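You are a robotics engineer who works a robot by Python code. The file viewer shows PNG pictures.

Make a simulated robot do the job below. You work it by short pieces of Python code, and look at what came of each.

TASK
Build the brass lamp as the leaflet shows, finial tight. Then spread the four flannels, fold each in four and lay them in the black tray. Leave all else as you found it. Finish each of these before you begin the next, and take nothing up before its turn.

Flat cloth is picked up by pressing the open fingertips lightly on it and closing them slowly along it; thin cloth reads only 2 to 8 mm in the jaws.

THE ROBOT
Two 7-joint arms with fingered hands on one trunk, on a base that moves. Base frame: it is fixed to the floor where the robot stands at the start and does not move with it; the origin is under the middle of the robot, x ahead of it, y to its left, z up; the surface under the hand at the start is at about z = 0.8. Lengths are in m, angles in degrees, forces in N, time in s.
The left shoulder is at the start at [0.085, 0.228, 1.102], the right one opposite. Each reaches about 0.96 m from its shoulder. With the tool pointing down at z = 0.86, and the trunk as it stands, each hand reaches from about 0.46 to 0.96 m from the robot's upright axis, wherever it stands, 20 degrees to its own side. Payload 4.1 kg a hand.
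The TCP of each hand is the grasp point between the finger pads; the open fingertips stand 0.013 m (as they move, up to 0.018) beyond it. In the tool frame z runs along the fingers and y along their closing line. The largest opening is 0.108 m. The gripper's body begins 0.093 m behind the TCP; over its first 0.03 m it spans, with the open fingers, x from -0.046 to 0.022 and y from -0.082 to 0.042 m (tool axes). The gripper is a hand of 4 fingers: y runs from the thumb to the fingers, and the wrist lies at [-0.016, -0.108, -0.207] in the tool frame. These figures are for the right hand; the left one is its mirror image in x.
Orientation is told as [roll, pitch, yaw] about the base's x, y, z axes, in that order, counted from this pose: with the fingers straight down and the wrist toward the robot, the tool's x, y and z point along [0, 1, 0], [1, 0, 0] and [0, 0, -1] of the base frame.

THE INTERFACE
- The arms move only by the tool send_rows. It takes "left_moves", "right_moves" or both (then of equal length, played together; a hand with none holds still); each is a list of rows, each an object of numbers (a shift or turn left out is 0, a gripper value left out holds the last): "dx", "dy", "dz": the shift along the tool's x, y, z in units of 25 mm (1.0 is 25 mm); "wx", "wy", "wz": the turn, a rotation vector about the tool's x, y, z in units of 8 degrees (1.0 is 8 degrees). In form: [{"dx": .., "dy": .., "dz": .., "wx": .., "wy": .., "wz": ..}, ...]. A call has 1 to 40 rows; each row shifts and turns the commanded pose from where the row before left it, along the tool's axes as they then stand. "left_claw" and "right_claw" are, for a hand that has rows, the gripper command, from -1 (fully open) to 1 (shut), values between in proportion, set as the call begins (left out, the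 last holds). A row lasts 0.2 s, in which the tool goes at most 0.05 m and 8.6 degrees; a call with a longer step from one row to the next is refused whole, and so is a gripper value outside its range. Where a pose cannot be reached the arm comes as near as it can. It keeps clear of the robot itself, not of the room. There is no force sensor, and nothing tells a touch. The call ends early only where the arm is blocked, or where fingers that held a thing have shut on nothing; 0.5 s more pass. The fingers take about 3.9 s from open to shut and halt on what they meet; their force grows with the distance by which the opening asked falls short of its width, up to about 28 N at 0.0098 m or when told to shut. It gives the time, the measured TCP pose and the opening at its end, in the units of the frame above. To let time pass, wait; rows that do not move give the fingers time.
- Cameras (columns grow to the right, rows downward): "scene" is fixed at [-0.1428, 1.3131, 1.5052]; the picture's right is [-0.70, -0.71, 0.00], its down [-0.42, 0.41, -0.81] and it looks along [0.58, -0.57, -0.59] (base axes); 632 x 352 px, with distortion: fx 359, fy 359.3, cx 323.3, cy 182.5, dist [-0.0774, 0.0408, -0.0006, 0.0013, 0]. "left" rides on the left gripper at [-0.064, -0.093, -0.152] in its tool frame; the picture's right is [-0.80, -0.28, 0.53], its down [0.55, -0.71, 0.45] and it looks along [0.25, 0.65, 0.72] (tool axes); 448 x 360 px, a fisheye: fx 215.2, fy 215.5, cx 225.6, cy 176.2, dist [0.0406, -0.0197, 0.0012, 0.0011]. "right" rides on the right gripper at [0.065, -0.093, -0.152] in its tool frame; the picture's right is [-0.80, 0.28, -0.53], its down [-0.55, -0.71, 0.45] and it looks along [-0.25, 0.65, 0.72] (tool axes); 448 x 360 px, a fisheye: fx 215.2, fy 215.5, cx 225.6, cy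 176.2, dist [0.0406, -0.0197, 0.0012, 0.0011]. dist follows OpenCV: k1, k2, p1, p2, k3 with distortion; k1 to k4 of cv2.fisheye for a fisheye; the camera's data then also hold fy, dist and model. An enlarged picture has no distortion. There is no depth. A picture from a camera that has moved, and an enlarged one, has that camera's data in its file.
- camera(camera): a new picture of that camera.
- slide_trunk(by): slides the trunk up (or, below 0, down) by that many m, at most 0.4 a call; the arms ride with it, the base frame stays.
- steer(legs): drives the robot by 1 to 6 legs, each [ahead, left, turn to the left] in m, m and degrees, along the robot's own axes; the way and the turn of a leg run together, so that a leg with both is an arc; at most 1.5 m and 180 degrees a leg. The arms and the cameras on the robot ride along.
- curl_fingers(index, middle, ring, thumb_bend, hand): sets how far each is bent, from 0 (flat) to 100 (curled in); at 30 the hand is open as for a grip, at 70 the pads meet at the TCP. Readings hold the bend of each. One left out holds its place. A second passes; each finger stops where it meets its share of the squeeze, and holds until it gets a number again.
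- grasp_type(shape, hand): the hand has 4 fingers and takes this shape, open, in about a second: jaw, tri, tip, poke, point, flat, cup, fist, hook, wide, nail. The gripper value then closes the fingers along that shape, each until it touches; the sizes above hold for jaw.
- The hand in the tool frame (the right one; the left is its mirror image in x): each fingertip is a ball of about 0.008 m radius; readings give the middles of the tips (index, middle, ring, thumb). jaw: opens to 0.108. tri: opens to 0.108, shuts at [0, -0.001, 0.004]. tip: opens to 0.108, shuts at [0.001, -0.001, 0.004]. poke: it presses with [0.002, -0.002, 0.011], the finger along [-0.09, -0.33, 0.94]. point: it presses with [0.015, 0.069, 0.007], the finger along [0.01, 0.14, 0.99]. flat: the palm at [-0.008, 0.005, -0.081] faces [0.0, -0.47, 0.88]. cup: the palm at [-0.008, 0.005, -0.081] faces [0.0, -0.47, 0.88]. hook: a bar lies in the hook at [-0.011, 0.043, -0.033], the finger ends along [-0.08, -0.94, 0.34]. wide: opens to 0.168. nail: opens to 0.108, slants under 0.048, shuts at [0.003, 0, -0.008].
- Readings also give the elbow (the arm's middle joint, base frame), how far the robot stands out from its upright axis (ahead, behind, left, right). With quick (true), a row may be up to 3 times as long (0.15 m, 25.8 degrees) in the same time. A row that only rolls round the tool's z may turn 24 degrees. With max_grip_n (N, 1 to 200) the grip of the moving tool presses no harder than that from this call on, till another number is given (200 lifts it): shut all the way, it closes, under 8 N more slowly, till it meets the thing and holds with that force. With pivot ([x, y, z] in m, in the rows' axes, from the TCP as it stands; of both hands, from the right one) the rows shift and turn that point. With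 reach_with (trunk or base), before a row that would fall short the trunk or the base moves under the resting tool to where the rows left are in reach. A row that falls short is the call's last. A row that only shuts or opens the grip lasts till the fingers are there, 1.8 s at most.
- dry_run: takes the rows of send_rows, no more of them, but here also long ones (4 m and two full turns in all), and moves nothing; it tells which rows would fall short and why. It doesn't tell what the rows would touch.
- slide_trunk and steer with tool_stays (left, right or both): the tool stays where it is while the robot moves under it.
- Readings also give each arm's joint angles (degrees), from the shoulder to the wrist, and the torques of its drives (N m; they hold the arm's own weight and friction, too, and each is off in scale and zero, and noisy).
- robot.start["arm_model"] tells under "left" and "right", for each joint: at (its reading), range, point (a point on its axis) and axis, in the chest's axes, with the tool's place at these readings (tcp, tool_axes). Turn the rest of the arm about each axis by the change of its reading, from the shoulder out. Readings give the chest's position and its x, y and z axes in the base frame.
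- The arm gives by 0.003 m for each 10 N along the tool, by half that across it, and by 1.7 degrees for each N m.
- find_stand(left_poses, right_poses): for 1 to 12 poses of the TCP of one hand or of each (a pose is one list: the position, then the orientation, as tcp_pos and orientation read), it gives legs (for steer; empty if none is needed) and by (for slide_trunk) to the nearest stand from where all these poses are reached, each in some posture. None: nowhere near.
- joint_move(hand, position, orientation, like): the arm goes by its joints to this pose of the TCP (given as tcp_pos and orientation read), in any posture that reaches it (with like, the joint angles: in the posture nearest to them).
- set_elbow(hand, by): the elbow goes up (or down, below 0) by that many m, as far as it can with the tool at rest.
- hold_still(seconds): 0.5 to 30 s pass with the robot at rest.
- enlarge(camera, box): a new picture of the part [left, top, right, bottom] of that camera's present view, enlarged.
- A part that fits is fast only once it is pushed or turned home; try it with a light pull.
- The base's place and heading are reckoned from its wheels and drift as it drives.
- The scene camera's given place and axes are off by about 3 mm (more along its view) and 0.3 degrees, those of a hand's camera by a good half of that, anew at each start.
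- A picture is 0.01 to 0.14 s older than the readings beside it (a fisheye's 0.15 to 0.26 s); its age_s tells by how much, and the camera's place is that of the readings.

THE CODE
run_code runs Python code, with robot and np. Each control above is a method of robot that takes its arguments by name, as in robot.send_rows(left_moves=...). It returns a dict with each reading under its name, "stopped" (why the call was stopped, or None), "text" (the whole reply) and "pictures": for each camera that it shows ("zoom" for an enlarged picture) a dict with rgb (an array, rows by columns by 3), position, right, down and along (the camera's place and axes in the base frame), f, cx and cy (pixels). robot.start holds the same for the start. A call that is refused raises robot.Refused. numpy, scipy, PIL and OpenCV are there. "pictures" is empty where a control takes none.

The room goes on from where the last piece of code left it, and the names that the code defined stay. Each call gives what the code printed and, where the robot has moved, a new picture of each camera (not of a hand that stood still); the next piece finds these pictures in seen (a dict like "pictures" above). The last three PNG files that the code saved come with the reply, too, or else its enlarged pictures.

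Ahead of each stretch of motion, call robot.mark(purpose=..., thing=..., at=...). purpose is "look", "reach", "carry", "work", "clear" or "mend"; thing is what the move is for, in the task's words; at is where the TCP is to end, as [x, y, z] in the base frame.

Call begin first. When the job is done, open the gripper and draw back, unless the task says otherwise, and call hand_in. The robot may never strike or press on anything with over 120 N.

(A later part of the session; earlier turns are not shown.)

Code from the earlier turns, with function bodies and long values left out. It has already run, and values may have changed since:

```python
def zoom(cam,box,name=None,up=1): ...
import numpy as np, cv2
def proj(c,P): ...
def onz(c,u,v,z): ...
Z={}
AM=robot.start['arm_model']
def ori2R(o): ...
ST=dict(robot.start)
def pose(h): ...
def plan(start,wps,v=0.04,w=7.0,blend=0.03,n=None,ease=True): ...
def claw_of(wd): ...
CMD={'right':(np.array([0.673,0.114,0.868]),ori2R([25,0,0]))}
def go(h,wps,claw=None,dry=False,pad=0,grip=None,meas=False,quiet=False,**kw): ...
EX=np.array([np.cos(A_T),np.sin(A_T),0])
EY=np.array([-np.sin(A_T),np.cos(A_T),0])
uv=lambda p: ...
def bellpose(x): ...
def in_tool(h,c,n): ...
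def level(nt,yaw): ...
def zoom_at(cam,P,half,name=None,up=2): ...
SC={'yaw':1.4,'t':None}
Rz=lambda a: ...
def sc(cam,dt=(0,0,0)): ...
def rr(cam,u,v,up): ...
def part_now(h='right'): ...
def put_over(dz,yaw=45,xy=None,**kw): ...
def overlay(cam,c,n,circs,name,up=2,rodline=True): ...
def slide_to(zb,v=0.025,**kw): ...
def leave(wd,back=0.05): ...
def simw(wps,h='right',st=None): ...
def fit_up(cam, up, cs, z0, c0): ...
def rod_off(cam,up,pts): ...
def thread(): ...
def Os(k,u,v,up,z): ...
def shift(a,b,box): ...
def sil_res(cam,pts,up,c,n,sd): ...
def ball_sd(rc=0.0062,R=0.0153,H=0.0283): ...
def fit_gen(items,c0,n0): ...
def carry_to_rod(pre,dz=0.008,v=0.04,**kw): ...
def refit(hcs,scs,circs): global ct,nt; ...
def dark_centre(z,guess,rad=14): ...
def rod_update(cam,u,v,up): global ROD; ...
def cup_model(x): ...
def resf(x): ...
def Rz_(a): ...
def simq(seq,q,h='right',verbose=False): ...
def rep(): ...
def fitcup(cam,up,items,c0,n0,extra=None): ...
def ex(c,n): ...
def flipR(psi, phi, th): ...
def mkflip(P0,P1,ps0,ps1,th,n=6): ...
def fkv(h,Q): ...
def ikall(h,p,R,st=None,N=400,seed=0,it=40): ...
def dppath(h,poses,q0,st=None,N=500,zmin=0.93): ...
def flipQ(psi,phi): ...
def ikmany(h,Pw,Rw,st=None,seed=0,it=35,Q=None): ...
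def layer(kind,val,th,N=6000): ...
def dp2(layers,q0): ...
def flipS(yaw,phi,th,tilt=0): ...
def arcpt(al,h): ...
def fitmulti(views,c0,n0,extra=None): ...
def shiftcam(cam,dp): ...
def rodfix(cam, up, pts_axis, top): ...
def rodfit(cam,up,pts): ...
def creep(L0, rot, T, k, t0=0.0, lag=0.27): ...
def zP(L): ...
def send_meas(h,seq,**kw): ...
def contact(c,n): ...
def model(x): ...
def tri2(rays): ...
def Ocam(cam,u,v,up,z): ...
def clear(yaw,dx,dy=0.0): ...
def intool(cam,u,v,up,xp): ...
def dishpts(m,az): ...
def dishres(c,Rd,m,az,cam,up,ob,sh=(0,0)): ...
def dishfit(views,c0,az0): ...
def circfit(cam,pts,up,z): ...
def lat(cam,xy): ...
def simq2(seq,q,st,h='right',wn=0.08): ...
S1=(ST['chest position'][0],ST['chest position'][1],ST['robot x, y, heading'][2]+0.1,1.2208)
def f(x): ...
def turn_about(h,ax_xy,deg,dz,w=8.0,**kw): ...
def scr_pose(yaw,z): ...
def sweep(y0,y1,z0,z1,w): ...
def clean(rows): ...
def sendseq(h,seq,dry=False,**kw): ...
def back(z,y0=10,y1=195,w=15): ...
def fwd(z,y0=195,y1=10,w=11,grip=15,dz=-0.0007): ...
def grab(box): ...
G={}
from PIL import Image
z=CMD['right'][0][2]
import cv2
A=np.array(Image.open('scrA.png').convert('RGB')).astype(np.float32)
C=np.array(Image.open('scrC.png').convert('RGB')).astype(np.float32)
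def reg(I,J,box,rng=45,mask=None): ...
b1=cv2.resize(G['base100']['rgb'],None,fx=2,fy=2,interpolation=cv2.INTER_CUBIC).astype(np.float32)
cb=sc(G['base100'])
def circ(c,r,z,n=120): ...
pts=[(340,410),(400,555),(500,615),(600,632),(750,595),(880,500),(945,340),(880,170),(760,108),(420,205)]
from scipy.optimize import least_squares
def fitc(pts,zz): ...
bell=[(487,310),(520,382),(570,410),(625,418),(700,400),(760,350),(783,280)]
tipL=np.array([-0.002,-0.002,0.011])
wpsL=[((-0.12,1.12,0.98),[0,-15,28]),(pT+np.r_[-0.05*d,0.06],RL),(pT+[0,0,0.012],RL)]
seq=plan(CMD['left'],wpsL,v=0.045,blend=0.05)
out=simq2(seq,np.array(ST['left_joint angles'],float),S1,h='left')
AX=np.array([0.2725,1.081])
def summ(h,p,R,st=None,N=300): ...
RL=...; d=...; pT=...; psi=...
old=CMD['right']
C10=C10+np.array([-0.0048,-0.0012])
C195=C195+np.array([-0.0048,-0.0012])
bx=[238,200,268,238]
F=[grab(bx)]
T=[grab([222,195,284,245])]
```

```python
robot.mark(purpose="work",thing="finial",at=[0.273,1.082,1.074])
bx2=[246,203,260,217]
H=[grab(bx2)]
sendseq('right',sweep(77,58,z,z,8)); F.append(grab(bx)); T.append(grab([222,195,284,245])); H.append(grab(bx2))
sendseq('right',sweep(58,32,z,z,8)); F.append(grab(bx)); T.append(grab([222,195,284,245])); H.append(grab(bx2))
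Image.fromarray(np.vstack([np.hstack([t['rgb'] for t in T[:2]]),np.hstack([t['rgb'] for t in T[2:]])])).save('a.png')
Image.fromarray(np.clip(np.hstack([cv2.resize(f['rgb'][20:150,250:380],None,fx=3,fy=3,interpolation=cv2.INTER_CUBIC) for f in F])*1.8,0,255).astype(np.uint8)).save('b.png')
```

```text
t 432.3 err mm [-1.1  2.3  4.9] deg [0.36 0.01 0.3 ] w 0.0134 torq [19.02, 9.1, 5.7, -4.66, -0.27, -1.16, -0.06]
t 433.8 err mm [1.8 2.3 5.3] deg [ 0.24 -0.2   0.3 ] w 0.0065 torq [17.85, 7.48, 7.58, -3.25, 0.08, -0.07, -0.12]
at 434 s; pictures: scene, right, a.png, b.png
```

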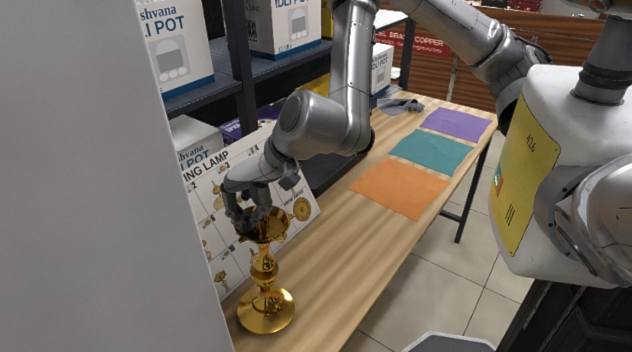

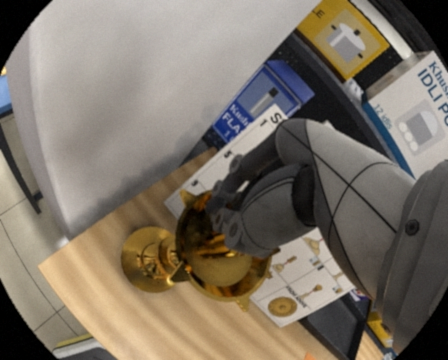

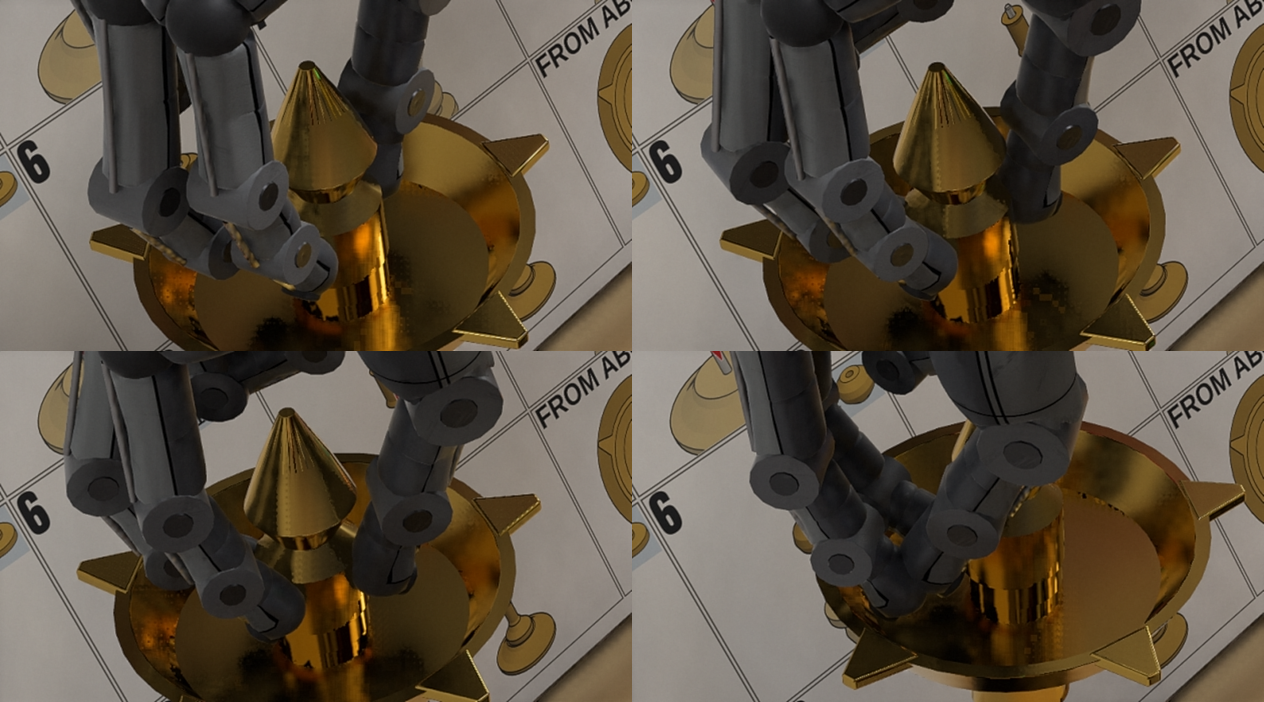

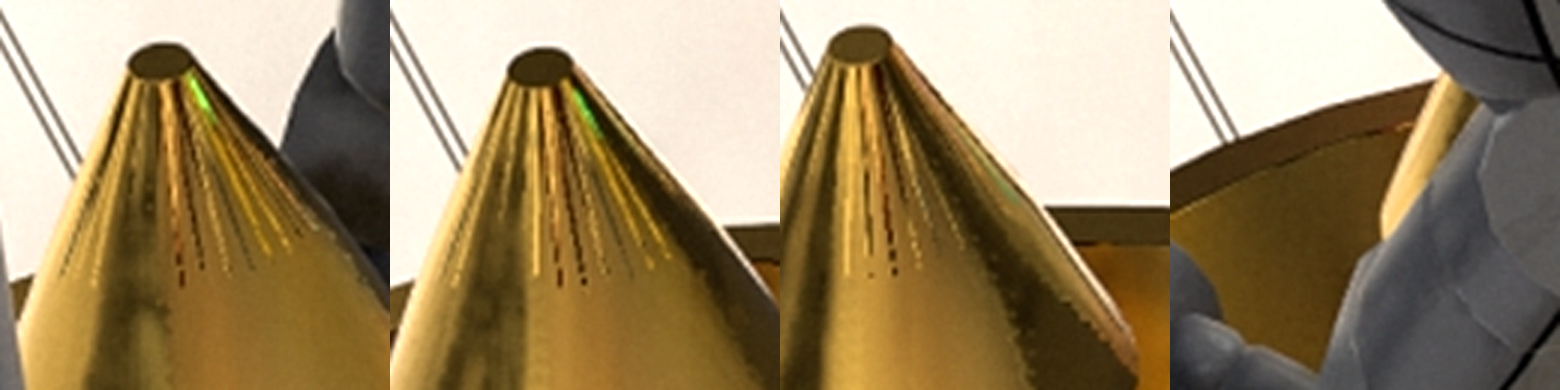

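```python
robot.mark(purpose="clear",thing="finial",at=[0.273,1.082,1.074])
sendseq('right',[CMD['right']]*8,right_claw=claw_of(0.05))
T.append(grab([222,195,284,245])); F.append(grab(bx)); Bs=grab([225,280,310,345])
Image.fromarray(np.hstack([T[-1]['rgb'],Bs['rgb']])).save('a.png')
print(reg(b1,cv2.resize(Bs['rgb'],None,fx=2,fy=2,interpolation=cv2.INTER_CUBIC).astype(np.float32),(460,130,780,430),80))
```

```text
t 436.4 err mm [2.4 1.1 6.5] deg [ 0.11 -0.17  0.3 ] w 0.0503 torq [17.03, 6.13, 7.8, -3.27, -0.44, 0.79, 0.06]
[-26.36 -44.13   0.93]
at 436 s; pictures: scene, right, a.png
```

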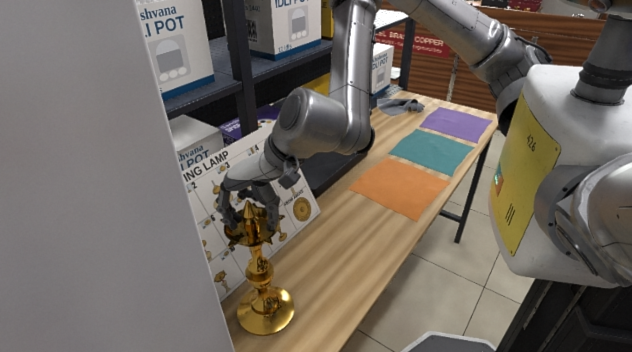

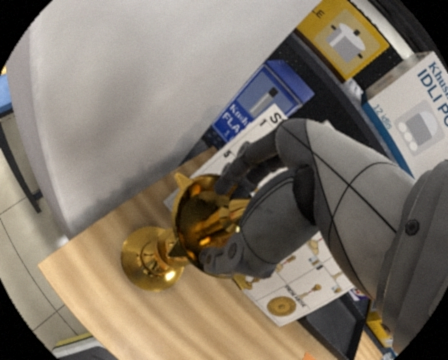

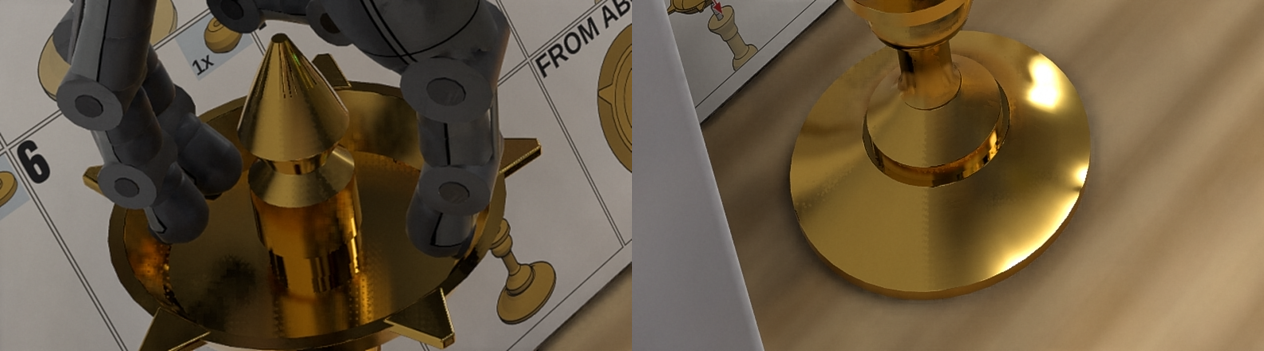

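```python
from scipy.ndimage import map_coordinates, gaussian_filter1d
camW=sc(G['top100'])
def phase(img,cam,up,apex_uv,plot=None):
    ap=onz(cam,apex_uv[0]/up,apex_uv[1]/up,1.1235)
    az=np.radians(np.arange(100,215,0.25)); prof=0
    g=img.astype(float).sum(-1)
    for h in np.linspace(0.007,0.0135,14):
        r=0.002+h*0.42
        P=np.c_[ap[0]+r*np.cos(az),ap[1]+r*np.sin(az),np.full(len(az),1.1235-h)]
        uv_=np.array([proj(cam,p) for p in P]).reshape(len(P),-1)[:,:2]*up+(up-1)/2
        v=map_coordinates(g,[uv_[:,1],uv_[:,0]],order=3); prof=prof+(v-gaussian_filter1d(v,14))
    e=prof**2; e=e-gaussian_filter1d(e,40); w_=np.hanning(len(az))
    res={n:(e*w_*np.exp(-1j*n*az)).sum() for n in (32,36,40,48)}
    return ap,res,prof
items=[('412',A,camW,2,(570,111)),('423',C,camW,2,(599.7,127)),('430',T[0]['rgb'],camW,1,(306,64.5)),('431',T[1]['rgb'],camW,1,(303.5,65.5)),('432',T[2]['rgb'],camW,1,(287,60)),('436',T[4]['rgb'],camW,1,(279,37))]
tiles=[]
for n,img,cam,up,a in items:
    I=img.astype(np.uint8) if up==2 else cv2.resize(img,None,fx=2,fy=2,interpolation=cv2.INTER_CUBIC)
    a2=np.array(a)*(2/up)
    x,y=int(round(a2[0])),int(round(a2[1]))
    tiles.append(cv2.resize(np.clip(I[y-20:y+150,x-70:x+110]*1.7,0,255).astype(np.uint8),None,fx=2.3,fy=2.3,interpolation=cv2.INTER_CUBIC))
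Image.fromarray(np.vstack([np.hstack(tiles[:3]),np.hstack(tiles[3:])])).save('a.png')
for n,img,cam,up,a in items:
    ap,res,prof=phase(img,cam,up,a); print(n,np.round(ap,4),{k:(round(abs(v)/1e5,1),round(-np.degrees(np.angle(v))/k,1)) for k,v in res.items()})
Image.fromarray(cv2.resize(T[4]['rgb'],None,fx=2,fy=2,interpolation=cv2.INTER_CUBIC)).save('b.png')
```

```text
412 [0.2763 1.082  1.1235] {32: (np.float64(39.7), np.float64(-0.0)), 36: (np.float64(21.9), np.float64(-2.0)), 40: (np.float64(19.7), np.float64(3.1)), 48: (np.float64(24.6), np.float64(-1.6))}
423 [0.2712 1.081  1.1235] {32: (np.float64(16.4), np.float64(1.2)), 36: (np.float64(6.4), np.float64(-2.8)), 40: (np.float64(3.7), np.float64(3.6)), 48: (np.float64(8.0), np.float64(1.6))}
430 [0.2698 1.0801 1.1235] {32: (np.float64(33.6), np.float64(1.3)), 36: (np.float64(10.1), np.float64(-0.8)), 40: (np.float64(11.1), np.float64(-4.1)), 48: (np.float64(15.8), np.float64(0.2))}
431 [0.2699 1.0808 1.1235] {32: (np.float64(111.0), np.float64(0.2)), 36: (np.float64(50.4), np.float64(-4.2)), 40: (np.float64(9.1), np.float64(0.1)), 48: (np.float64(49.1), np.float64(0.0))}
432 [0.2745 1.0826 1.1235] {32: (np.float64(81.1), np.float64(3.9)), 36: (np.float64(48.3), np.float64(-0.4)), 40: (np.float64(29.2), np.float64(-3.7)), 48: (np.float64(19.7), np.float64(-1.4))}
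436 [0.2835 1.079  1.1235] {32: (np.float64(70.7), np.float64(-1.2)), 36: (np.float64(42.5), np.float64(-4.7)), 40: (np.float64(24.0), np.float64(2.5)), 48: (np.float64(32.7), np.float64(-1.0))}
at 436 s; pictures: a.png, b.png
```

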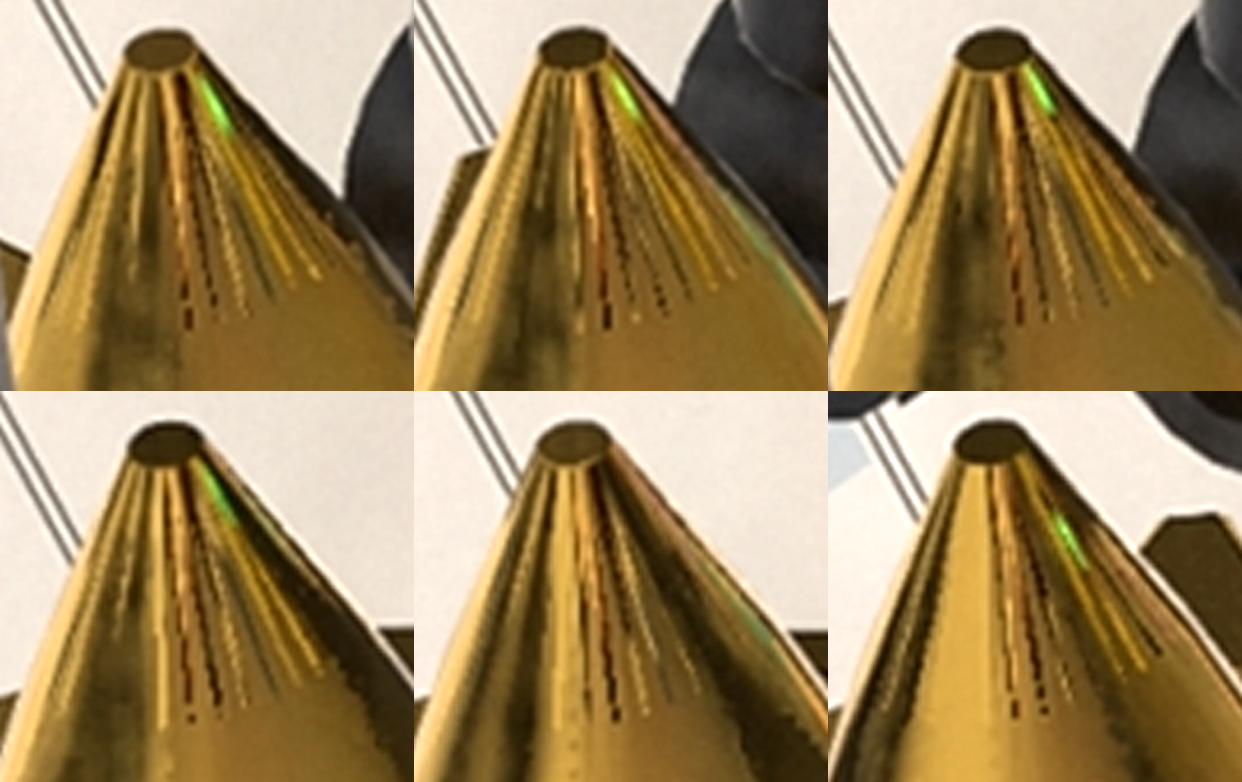

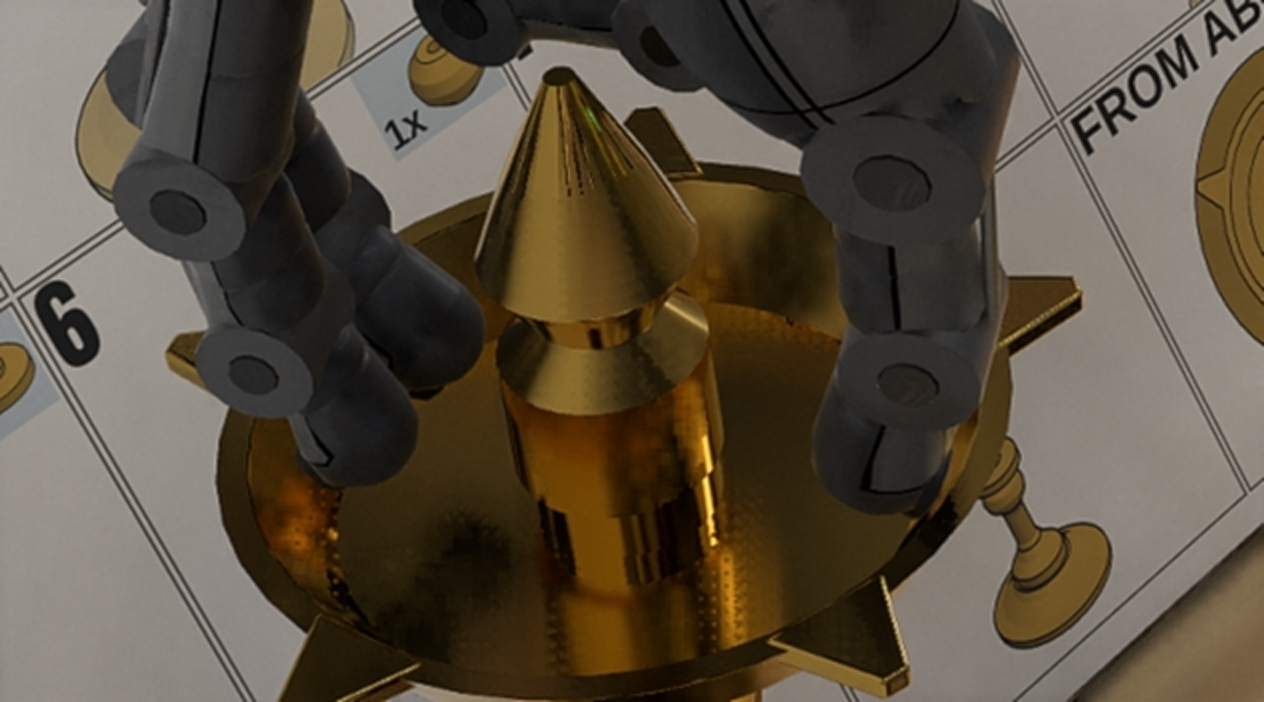

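```python
cl=robot.camera(camera='left')['pictures']['left']
print(np.round(proj(cl,[[0.284,1.08,1.07],[0.284,1.08,0.81]])))
u,v=proj(cl,[0.284,1.08,1.07])[0]
Image.fromarray(cl['rgb']).resize((896,720)).save('c.png')
if 0<u<448 and 0<v<360: zoom('left',[int(max(0,u-28)),int(max(0,v-22)),int(u+28),int(v+23)],'a',2)
zoom('scene',[200,190,330,345],'b',2)
```

```text
[[330. -36.]
 [353.  35.]]
at 436 s; pictures: c.png, b.png
```

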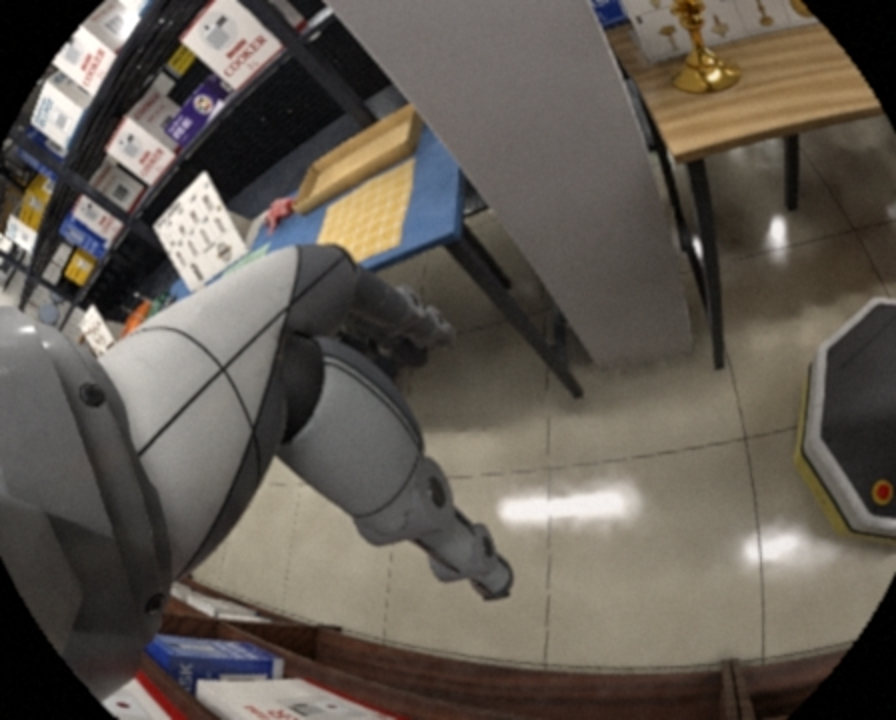

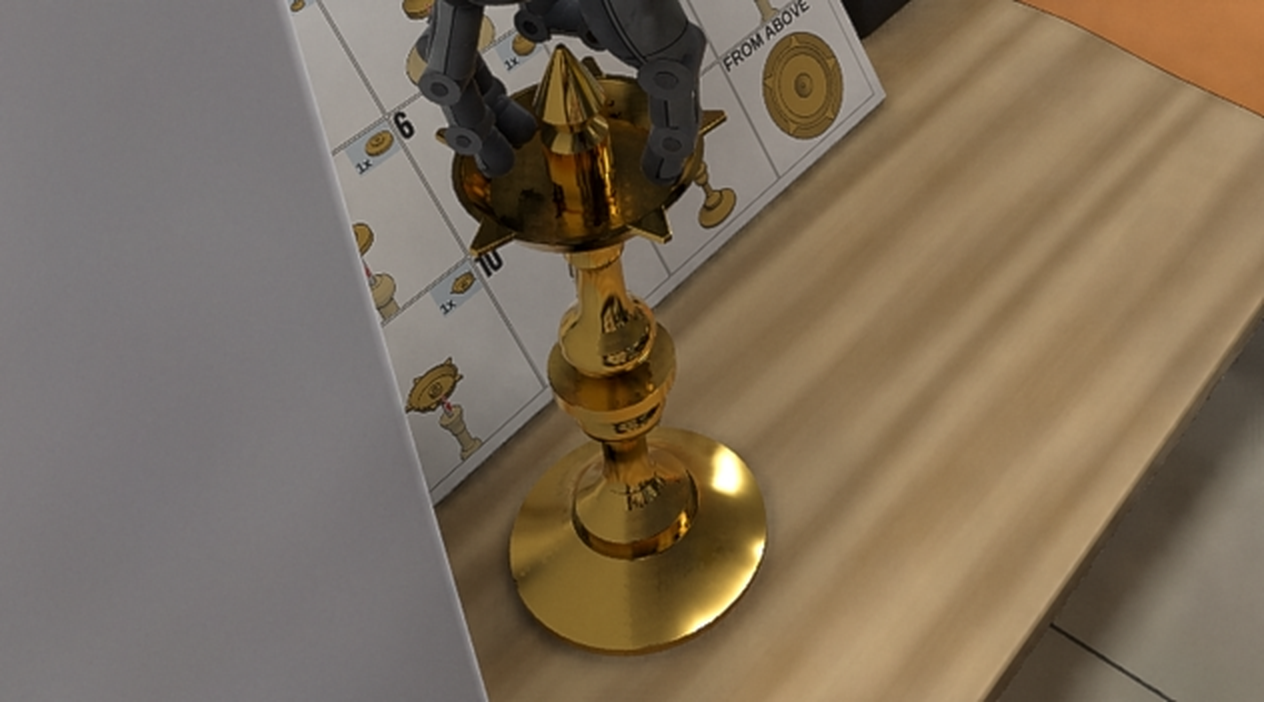

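```python
print({k:v for k,v in ST.items() if k not in ('pictures','text') and not k.startswith('left') and not k.startswith('right')})
print(S1, SC)
Image.fromarray(Z['grey1']['rgb']).resize((1120,900),Image.LANCZOS).save('a.png')
zoom('scene',[340,85,510,230],'b',2)
zoom('scene',[368,88,440,124],'c',2)
```

```text
{'stopped': None, 'time': 436.4, 'trunk travel left (down, up)': [-0.725, 0.215], 'robot x, y, heading': [-0.1152, 0.6494, 35.2], 'stands out': [0.64, 0.29, 0.77, 0.3], 'chest position': [-0.113, 0.6537, 1.2169], 'chest axes': [[0.8166, 0.5771, -0.0032], [-0.5771, 0.8166, -0.0022], [0.0013, 0.0036, 1.0]], 'arm_model': {'left': {'at': [135.89, 75.46, 93.89, 102.23, -104.5, -83.91, -147.65], 'range': [[-66.0, 170.0], [-23.0, 147.0], [-147.0, 147.0], [2.0, 144.0], [-164.0, 164.0], [-115.0, 115.0], [-172.0, 172.0]], 'point': [[0.0667, 0.163, 0.0009], [0.0817, 0.2255, 0.0368], [0.1235, 0.3058, 0.1074], [0.204, 0.5153, 0.2574], [0.1477, 0.5977, 0.2107], [-0.0158, 0.6622, 0.0565], [0.0176, 0.6624, 0.0128]], 'axis': [[0.0009, -0.9546, -0.2979], [-0.7201, -0.2073, 0.6622], [-0.3641, -0.6995, -0.615], [-0.7586, -0.1604, 0.6316], [0.6053, -0.5325, 0.5917], [0.4236, 0.8448, 0.3269], [-0.606, -0.004, 0.7955]], 'slides': [False, False, False, False, False, False, False], 'tcp': [0.0936, 0.6469, -0.1499], 'tool_axes': [[-0.0024, 1.0, 0.0032], [1.0, 0.0024, 0.0052], [0.0052, 0.0032, -1.0]]}, 'right': {'at': [97.23, 23.85, -62.77, 80.51, -119.11, 92.3, -106.78], 'range': [[-66.0, 170.0], [-23.0, 147.0], [-147.0, 147.0], [2.0, 144.0], [-164.0, 164.0], [-115.0, 115.0], [-172.0, 172.0]], 'point': [[0.0667, -0.1683, 0.0001], [0.0882, -0.2347, 0.0234], [0.2013, -0.2432, 0.0414], [0.4666, -0.2322, 0.0893], [0.5188, -0.1386, 0.1155], [0.5154, 0.0949, 0.125], [0.5488, 0.095, 0.0813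]], 'axis': [[-0.0009, -0.9561, 0.2932], [0.1289, -0.2908, -0.9481], [0.9849, -0.0742, 0.1567], [-0.1676, -0.1778, 0.9697], [0.2058, 0.9556, 0.2108], [-0.7608, 0.2917, -0.5797], [0.6067, 0.0028, -0.7949]], 'slides': [False, False, False, False, False, False, False], 'tcp': [0.6249, 0.1119, -0.0812], 'tool_axes': [[0.0008, 1.0, 0.0041], [1.0, -0.0008, 0.0061], [0.0061, 0.0041, -1.0]]}}, 'taken': '', 'stopped in row 5 (right hand)': 'the held thing left the tool; the commanded pose is now the measured one', 'stopped in row 4 (right hand)': 'the held thing left the tool; the commanded pose is now the measured one'}
(-0.1129, 0.6535, 35.4, 1.2208) {'yaw': 1.4, 't': array([0.0116, 0.005 , 0.0086])}
at 436 s; pictures: a.png, b.png, c.png
```

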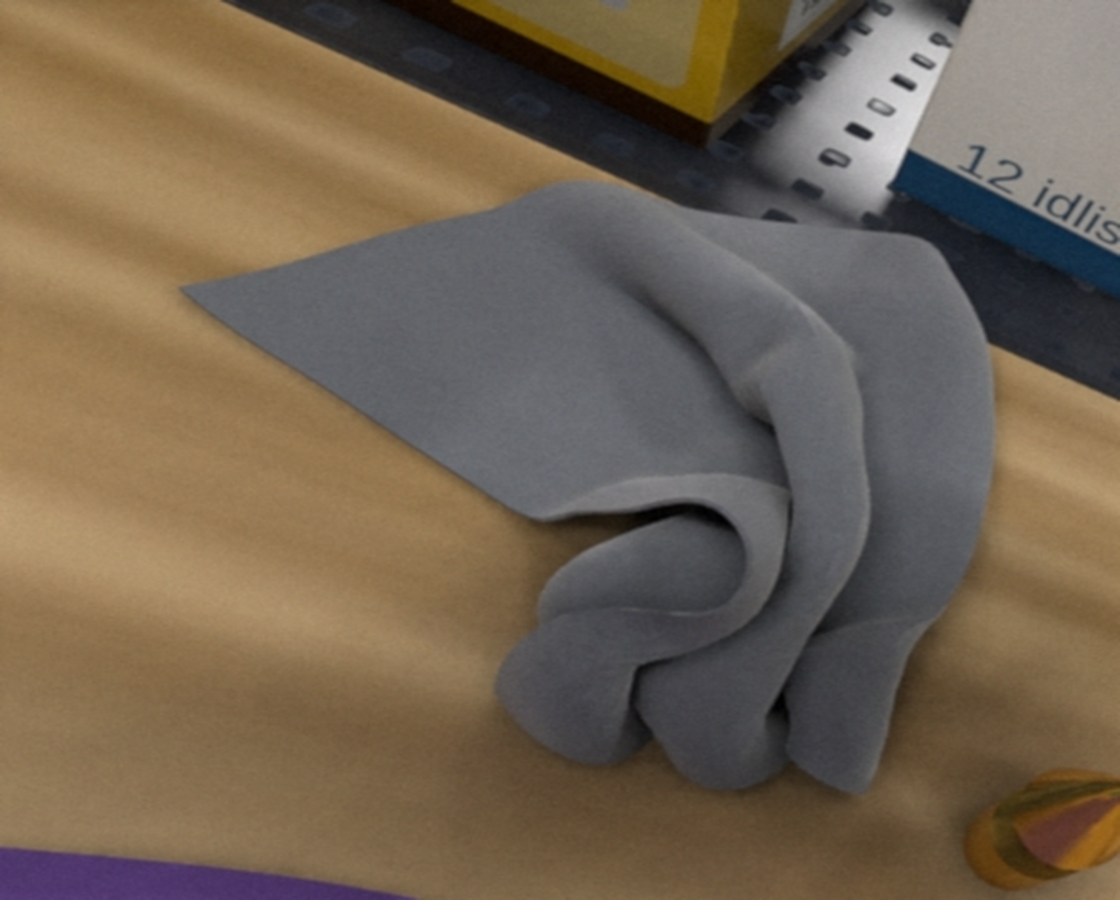

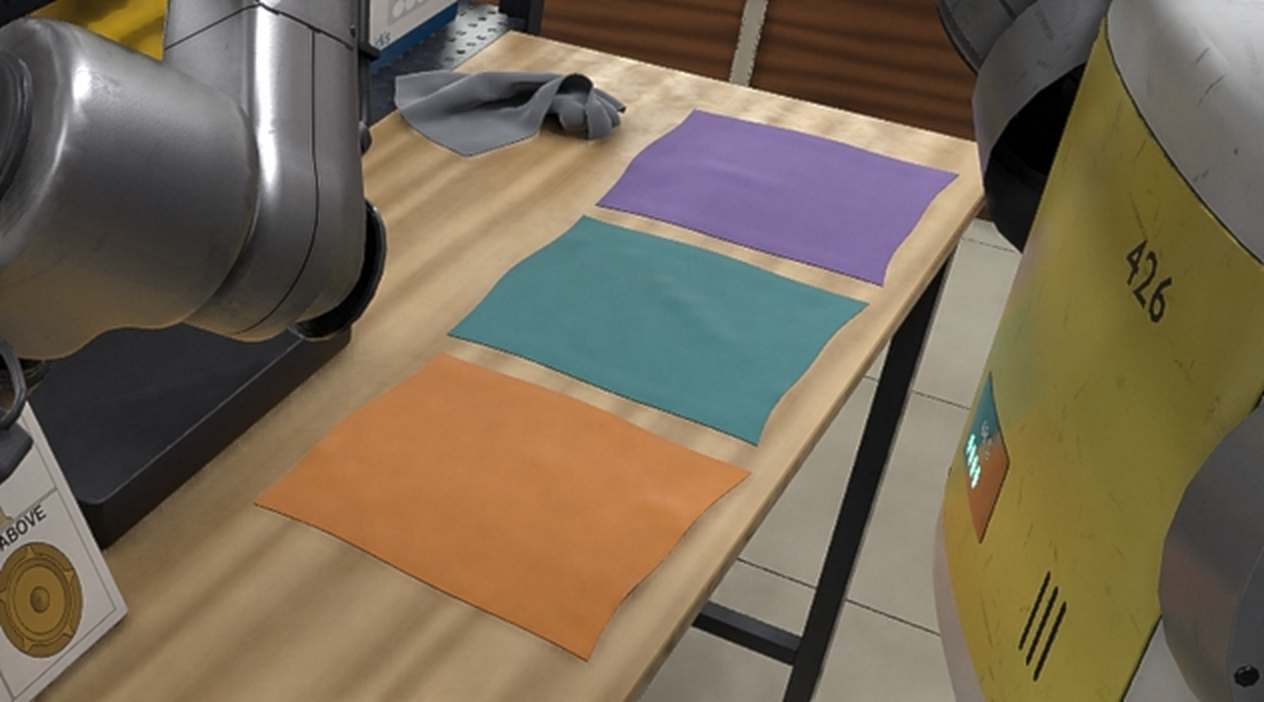

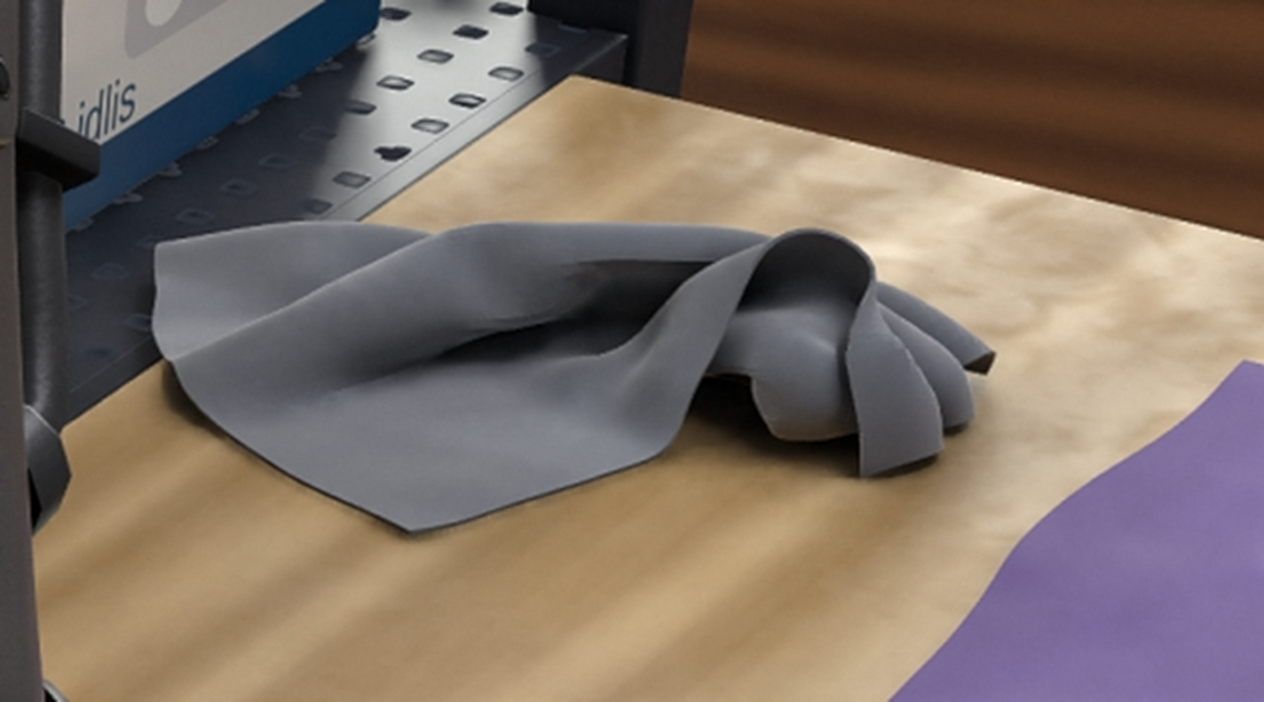

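```python
g1=Z['grey1']; zs=zoom('scene',[368,88,440,124]); zc=sc(zs)
def UV(p): p=np.asarray(p); return np.round([p[:2]@EX[:2],p[:2]@EY[:2]]+list(p[2:]),4)
print('A',UV(onz(g1,181/2.5,288/2.5,0.802)),UV(onz(zc,414/2,531/2,0.802)))
print('C',UV(onz(g1,862/2.5,792/2.5,0.803)),UV(onz(zc,990/2,372/2,0.803)))
print('B',[UV(onz(g1,928/2.5,240/2.5,z_)) for z_ in (0.795,0.805,0.815)],[UV(onz(zc,157/2,244/2,z_)) for z_ in (0.795,0.805,0.815)])
print('D',UV(onz(zc,862/2,477/2,0.802)))
print('table far right corner',UV(onz(zc,572/2,77/2,0.8005)), 'cam',UV(g1['position']))
zoom('scene',[440,20,560,260],'a',2)
```

```text
A [ 0.7331 -0.0355  0.802 ] [ 0.722  -0.0776  0.802 ]
C [ 0.6788 -0.2104  0.803 ] [ 0.6394 -0.2603  0.803 ]
B [array([ 0.9024, -0.1582,  0.795 ]), array([ 0.8885, -0.1594,  0.805 ]), array([ 0.8745, -0.1606,  0.815 ])] [array([ 0.8778, -0.2199,  0.795 ]), array([ 0.8669, -0.1985,  0.805 ]), array([ 0.8559, -0.177 ,  0.815 ])]
D [ 0.6405 -0.1783  0.802 ]
table far right corner [ 0.8324 -0.3959  0.8005] cam [ 0.5476 -0.1891  1.0496]
at 436 s; pictures: a.png
```

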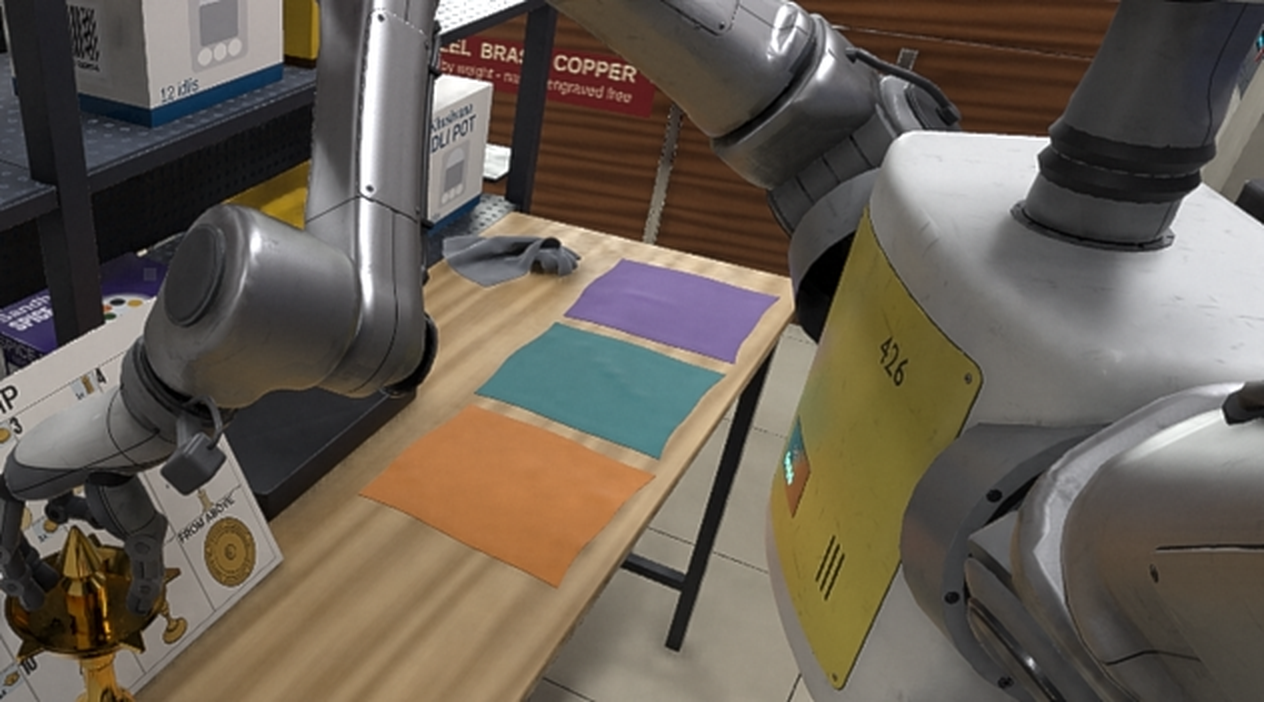

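```python
za=sc(zoom('scene',[440,20,560,260]))
print('wall foot',UV(onz(za,800/2,322/2,0.0)),'leg foot',UV(onz(za,676/2,648/2,0.0)))
print(ST['right_joint angles'])
def best(h,p,o,st,N=250):
    Q,P,mg=ikall(h,p,ori2R(o),st,N); out={}
    for q,PP,m in zip(Q,P,mg):
        k=('q5+' if q[4]>0 else 'q5-')
        if k not in out or m>out[k][2]: out[k]=(q,PP,m)
    return out
for zc_ in (1.22,1.40):
  for p,o in [((0.45,-0.1,0.815),[0,0,0]),((0.70,-0.1,0.815),[0,0,0]),((0.45,-0.1,0.83),[0,-35,0]),((0.55,0.1,0.815),[0,0,90]),((0.55,-0.1,0.83),[0,-30,90]),((0.65,-0.1,1.05),[0,0,0])]:
    r=best('right',p,o,(0,0,0,zc_)); print(zc_,p,o)
    for k in sorted(r): q,PP,m=r[k]; print('    ',k,np.round(q).astype(int),'m',round(m),'el',PP[3].round(2))
```

```text
wall foot [ 0.5014 -2.0117  0.    ] leg foot [ 0.3277 -0.3498  0.    ]
[125.2, 23.3, -108.3, 112.8, 75.4, -62.8, 123.2]
1.22 (0.45, -0.1, 0.815) [0, 0, 0]
     q5+ [ 27  37 -69 132   1 -98  81] m 12 el [ 0.25 -0.43  0.94]
     q5- [ -3  -4 -34 126 -23 -92  23] m 18 el [ 0.07 -0.2   0.84]
1.22 (0.7, -0.1, 0.815) [0, 0, 0]
     q5+ [ 60  38 -82  94  29 -65  85] m 50 el [ 0.41 -0.39  1.09]
     q5- [  82   37  -99   78 -128   48  -99] m 36 el [ 0.45 -0.35  1.21]
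1.22 (0.45, -0.1, 0.83) [0, -35, 0]
     q5+ [ -22    6  -22  136  157   45 -159] m 7 el [-0.05 -0.26  0.85]
     q5- [-21   5 -40 121 -55 -43  48] m 23 el [-0.05 -0.25  0.85]
1.22 (0.55, 0.1, 0.815) [0, 0, 90]
     q5+ [ 62  26 -76  97  72 -48 -11] m 47 el [ 0.43 -0.32  1.07]
     q5- [  80   26 -105   75  -53   26  128] m 42 el [ 0.46 -0.29  1.18]
1.22 (0.55, -0.1, 0.83) [0, -30, 90]
     q5+ [ 33  47 -42 100 114 -51 -66] m 44 el [ 0.28 -0.49  1.01]
     q5- [ 36  47 -57  80 -44  50  84] m 64 el [ 0.3  -0.48  1.02]
1.22 (0.65, -0.1, 1.05) [0, 0, 0]
     q5+ [ 74  49 -68 118  50 -87  84] m 26 el [ 0.42 -0.43  1.21]
     q5- [  97   53  -87   98 -111   66 -107] m 46 el [ 0.41 -0.41  1.34]
1.4 (0.45, -0.1, 0.815) [0, 0, 0]
     q5+ [  61   32 -128  107    1  -71  139] m 19 el [ 0.41 -0.37  1.24]
     q5- [  4  23 -57 103 -18 -68  66] m 41 el [ 0.11 -0.36  1.04]
1.4 (0.7, -0.1, 0.815) [0, 0, 0]
     q5+ [ 53  25 -95  65  19 -44  95] m 48 el [ 0.39 -0.33  1.19]
     q5- [ 31   9 -41  60  -1 -51  51] m 32 el [ 0.29 -0.26  1.09]
1.4 (0.45, -0.1, 0.83) [0, -35, 0]
     q5+ [ 12  33 -71 110 128  72 -88] m 34 el [ 0.16 -0.42  1.07]
     q5- [  4  28 -70  89 -68 -62 110] m 51 el [ 0.11 -0.4   1.05]
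1.4 (0.55, 0.1, 0.815) [0, 0, 90]
     q5+ [ 55  15 -87  71  79 -32 -30] m 38 el [ 0.4  -0.26  1.19]
     q5- [  59   13 -101   48  -48   28  102] m 36 el [ 0.41 -0.24  1.2 ]
1.4 (0.55, -0.1, 0.83) [0, -30, 90]
     q5+ [ 26  27 -34  68 107 -64 -91] m 50 el [ 0.27 -0.39  1.1 ]
     q5- [ 43  36 -93  55  -2  50  43] m 53 el [ 0.33 -0.41  1.17]
1.4 (0.65, -0.1, 1.05) [0, 0, 0]
     q5+ [ 54  41 -70 109  27 -79  81] m 35 el [ 0.38 -0.42  1.25]
     q5- [  87   43  -99   94 -128   55  -92] m 36 el [ 0.44 -0.38  1.44]
at 436 s; pictures: 576_zoom.png
```

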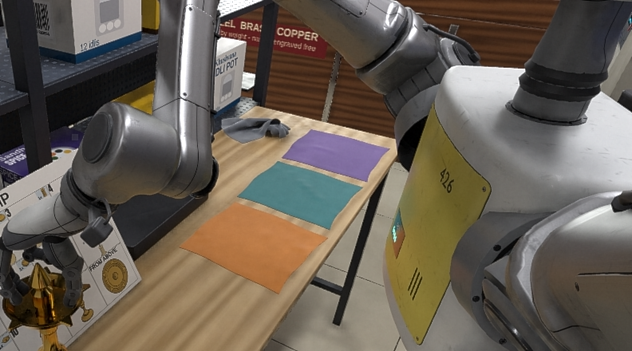

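```python
def orthoUV(c,u0,u1,v0,v1,z,res=0.001,name=None,grid=0.05,marks=(),gain=1.0):
    us=np.arange(u1,u0,-res); vs=np.arange(v1,v0,-res); V,U=np.meshgrid(vs,us)
    P=U.ravel()[:,None]*np.r_[EX[:2],0]+V.ravel()[:,None]*np.r_[EY[:2],0]+np.array([0,0,z])
    m=proj(c,P).reshape(*U.shape,2).astype(np.float32)
    im=cv2.remap(c['rgb'],m[...,0],m[...,1],cv2.INTER_CUBIC)
    o=np.clip(im*gain,0,255).astype(np.uint8)
    if grid:
        for g in np.arange(np.ceil(u0/grid)*grid,u1,grid):
            r=int(round((u1-g)/res)); o[r:r+1,::4]=(255,255,255); cv2.putText(o,'%.2f'%g,(2,r-2),0,0.4,(255,255,0),1)
        for g in np.arange(np.ceil(v0/grid)*grid,v1,grid):
            r=int(round((v1-g)/res)); o[::4,r:r+1]=(255,255,255); cv2.putText(o,'%.2f'%g,(r+2,12),0,0.4,(255,255,0),1)
    for mu,mv in marks: cv2.circle(o,(int(round((v1-mv)/res)),int(round((u1-mu)/res))),4,(255,0,0),1)
    if name: Image.fromarray(o).save(name+'.png')
    return im if not name else None
orthoUV(cl,-0.9,0.7,0.0,2.0,0.0,0.002,'a',0.2)
cs=sc(seen['scene'])
orthoUV(cs,-0.9,0.9,-1.0,1.0,0.0,0.002,'b',0.2)
print(EX,EY,[k for k in Z])
```

```text
[0.982  0.1891 0.    ] [-0.1891  0.982   0.    ] ['r1', 'l1', 'l2', 'sa', 'sb', 'sc', 'sd', 'se', 'r2', 'sf', 'sg', 'l3', 'l4', 'r3', 'r4', 'r5', 'sh', 'r6', 's1', 'r7', 'r8', 'r9', 'r10', 's2', 'r11', 'r12', 's3', 'a1', 'a2', 'a3', 'h', 's', 'l', 'cup', 'dish', 'ball1', 'h1', 'h0', 'h2', 'fin', 'grey1', 'grey1s', 'fullR1', 's0']
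at 436 s; pictures: a.png, b.png
```

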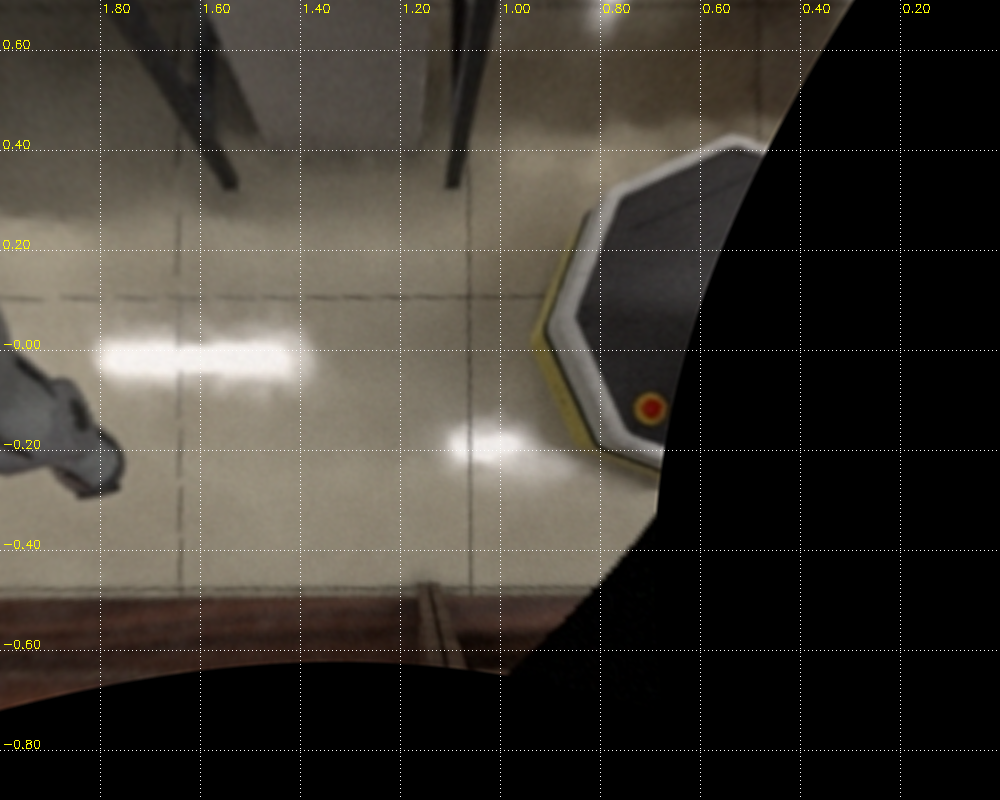

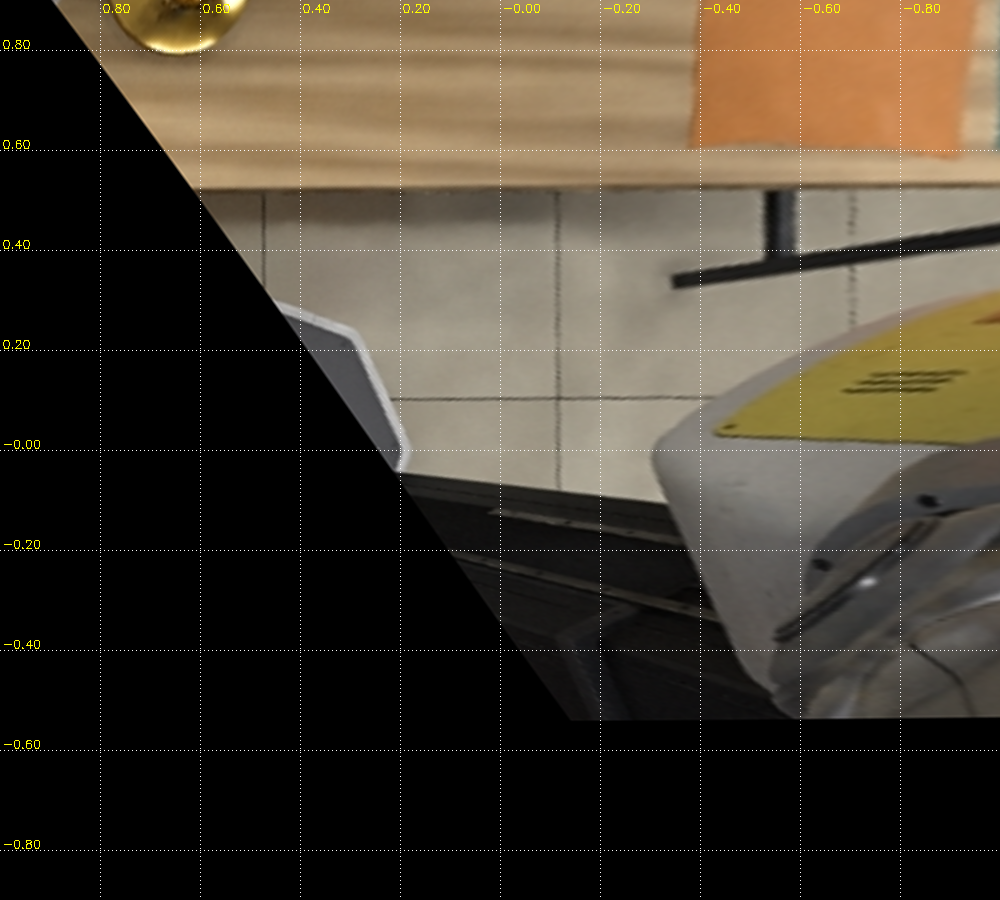

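```python
def base():
    x,y,hd=ST['robot x, y, heading']; return np.array([x,y]),hd
def stand():
    c=ST['chest position']; ax=ST['chest axes'][0]; return (c[0],c[1],np.degrees(np.arctan2(ax[1],ax[0])),c[2])
def rel2w(f,l,z_):
    b,hd=base(); a=np.radians(hd); return np.array([b[0]+f*np.cos(a)-l*np.sin(a),b[1]+f*np.sin(a)+l*np.cos(a),z_])
CMD['right']=pose('right'); p0=CMD['right'][0]
tgt=rel2w(0.56,-0.19,1.14)
wps=[(p0+[0.004,-0.002,0.02],None),(p0+[0.006,-0.004,0.09],None),(p0+[0.03,-0.05,0.10],[0,0,36]),(tgt,[0,0,50])]
seq=plan(CMD['right'],wps,v=0.04,blend=0.02)
out=simq2(seq,np.array(ST['right_joint angles'],float),stand(),h='right')
for (p_,R_),o in list(zip(seq,out))[::2]: print(np.round(p_,3),np.round(o[0]),round(o[1],4),round(o[2]),UV(o[3]),UV(o[4]))
r=go('right',wps,dry=True,v=0.04,blend=0.02)
if 'short' not in r['text']:
    robot.mark(purpose="clear",thing="finial",at=[float(x) for x in tgt])
    go('right',wps,v=0.04,blend=0.02)
```

```text
[0.277 1.083 1.094] [ 123.   25. -105.  112.   76.  -66.  120.] 0.0 32 [0.4638 0.6579 1.4513] [0.3816 0.9557 1.3003]
[0.283 1.075 1.162] [124.  30. -97. 111.  82. -72. 112.] 0.0 33 [0.4673 0.6278 1.4688] [0.3861 0.9468 1.3691]
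[0.317 1.015 1.173] [121.  42. -95. 121.  78. -72. 106.] 0.0 23 [0.4984 0.5517 1.4623] [0.4136 0.8747 1.3797]
[0.359 0.954 1.163] [115.  53. -94. 129.  73. -71. 100.] 0.0 15 [0.5201 0.4718 1.4377] [0.4473 0.8008 1.3696]
[0.4   0.893 1.153] [109.  65. -92. 135.  70. -68.  90.] 0.0 9 [0.5216 0.3895 1.409 ] [0.4814 0.7273 1.3596]
[0.442 0.832 1.143] [103.  77. -90. 137.  69. -63.  77.] 0.0 7 [0.5017 0.3123 1.3822] [0.5159 0.6541 1.3495]
12 rows: every row is in reach
right fingertips at the last pose, as now bent (base frame): [[0.463, 0.847, 1.134], [0.477, 0.834, 1.134], [0.465, 0.792, 1.198], [0.43, 0.788, 1.135]]
err mm [-3.2 -1.2 -1.3] deg [-0.01  0.14 -0.2 ] torq [14.21, -2.42, 8.6, -5.14, -1.2, 0.25, 0.04]
t 439.3 right pos [0.4487, 0.8157, 1.1387] ori [0.1, 0.1, 49.8] w 0.051 bend [51.0, 52.0, 95.0, 50.0]
  tips [[0.0101, 0.0335, 0.0043], [-0.009, 0.0319, 0.0043], [-0.027, -0.0083, -0.0599], [-0.0032, -0.0331, 0.0037]]
  q [124.6, 78.4, -118.7, 138.1, 67.2, -48.5, 79.1] elbow [0.396, 0.391, 1.446] chest [-0.1131, 0.6519, 1.2167]
at 439 s; pictures: scene, right
```

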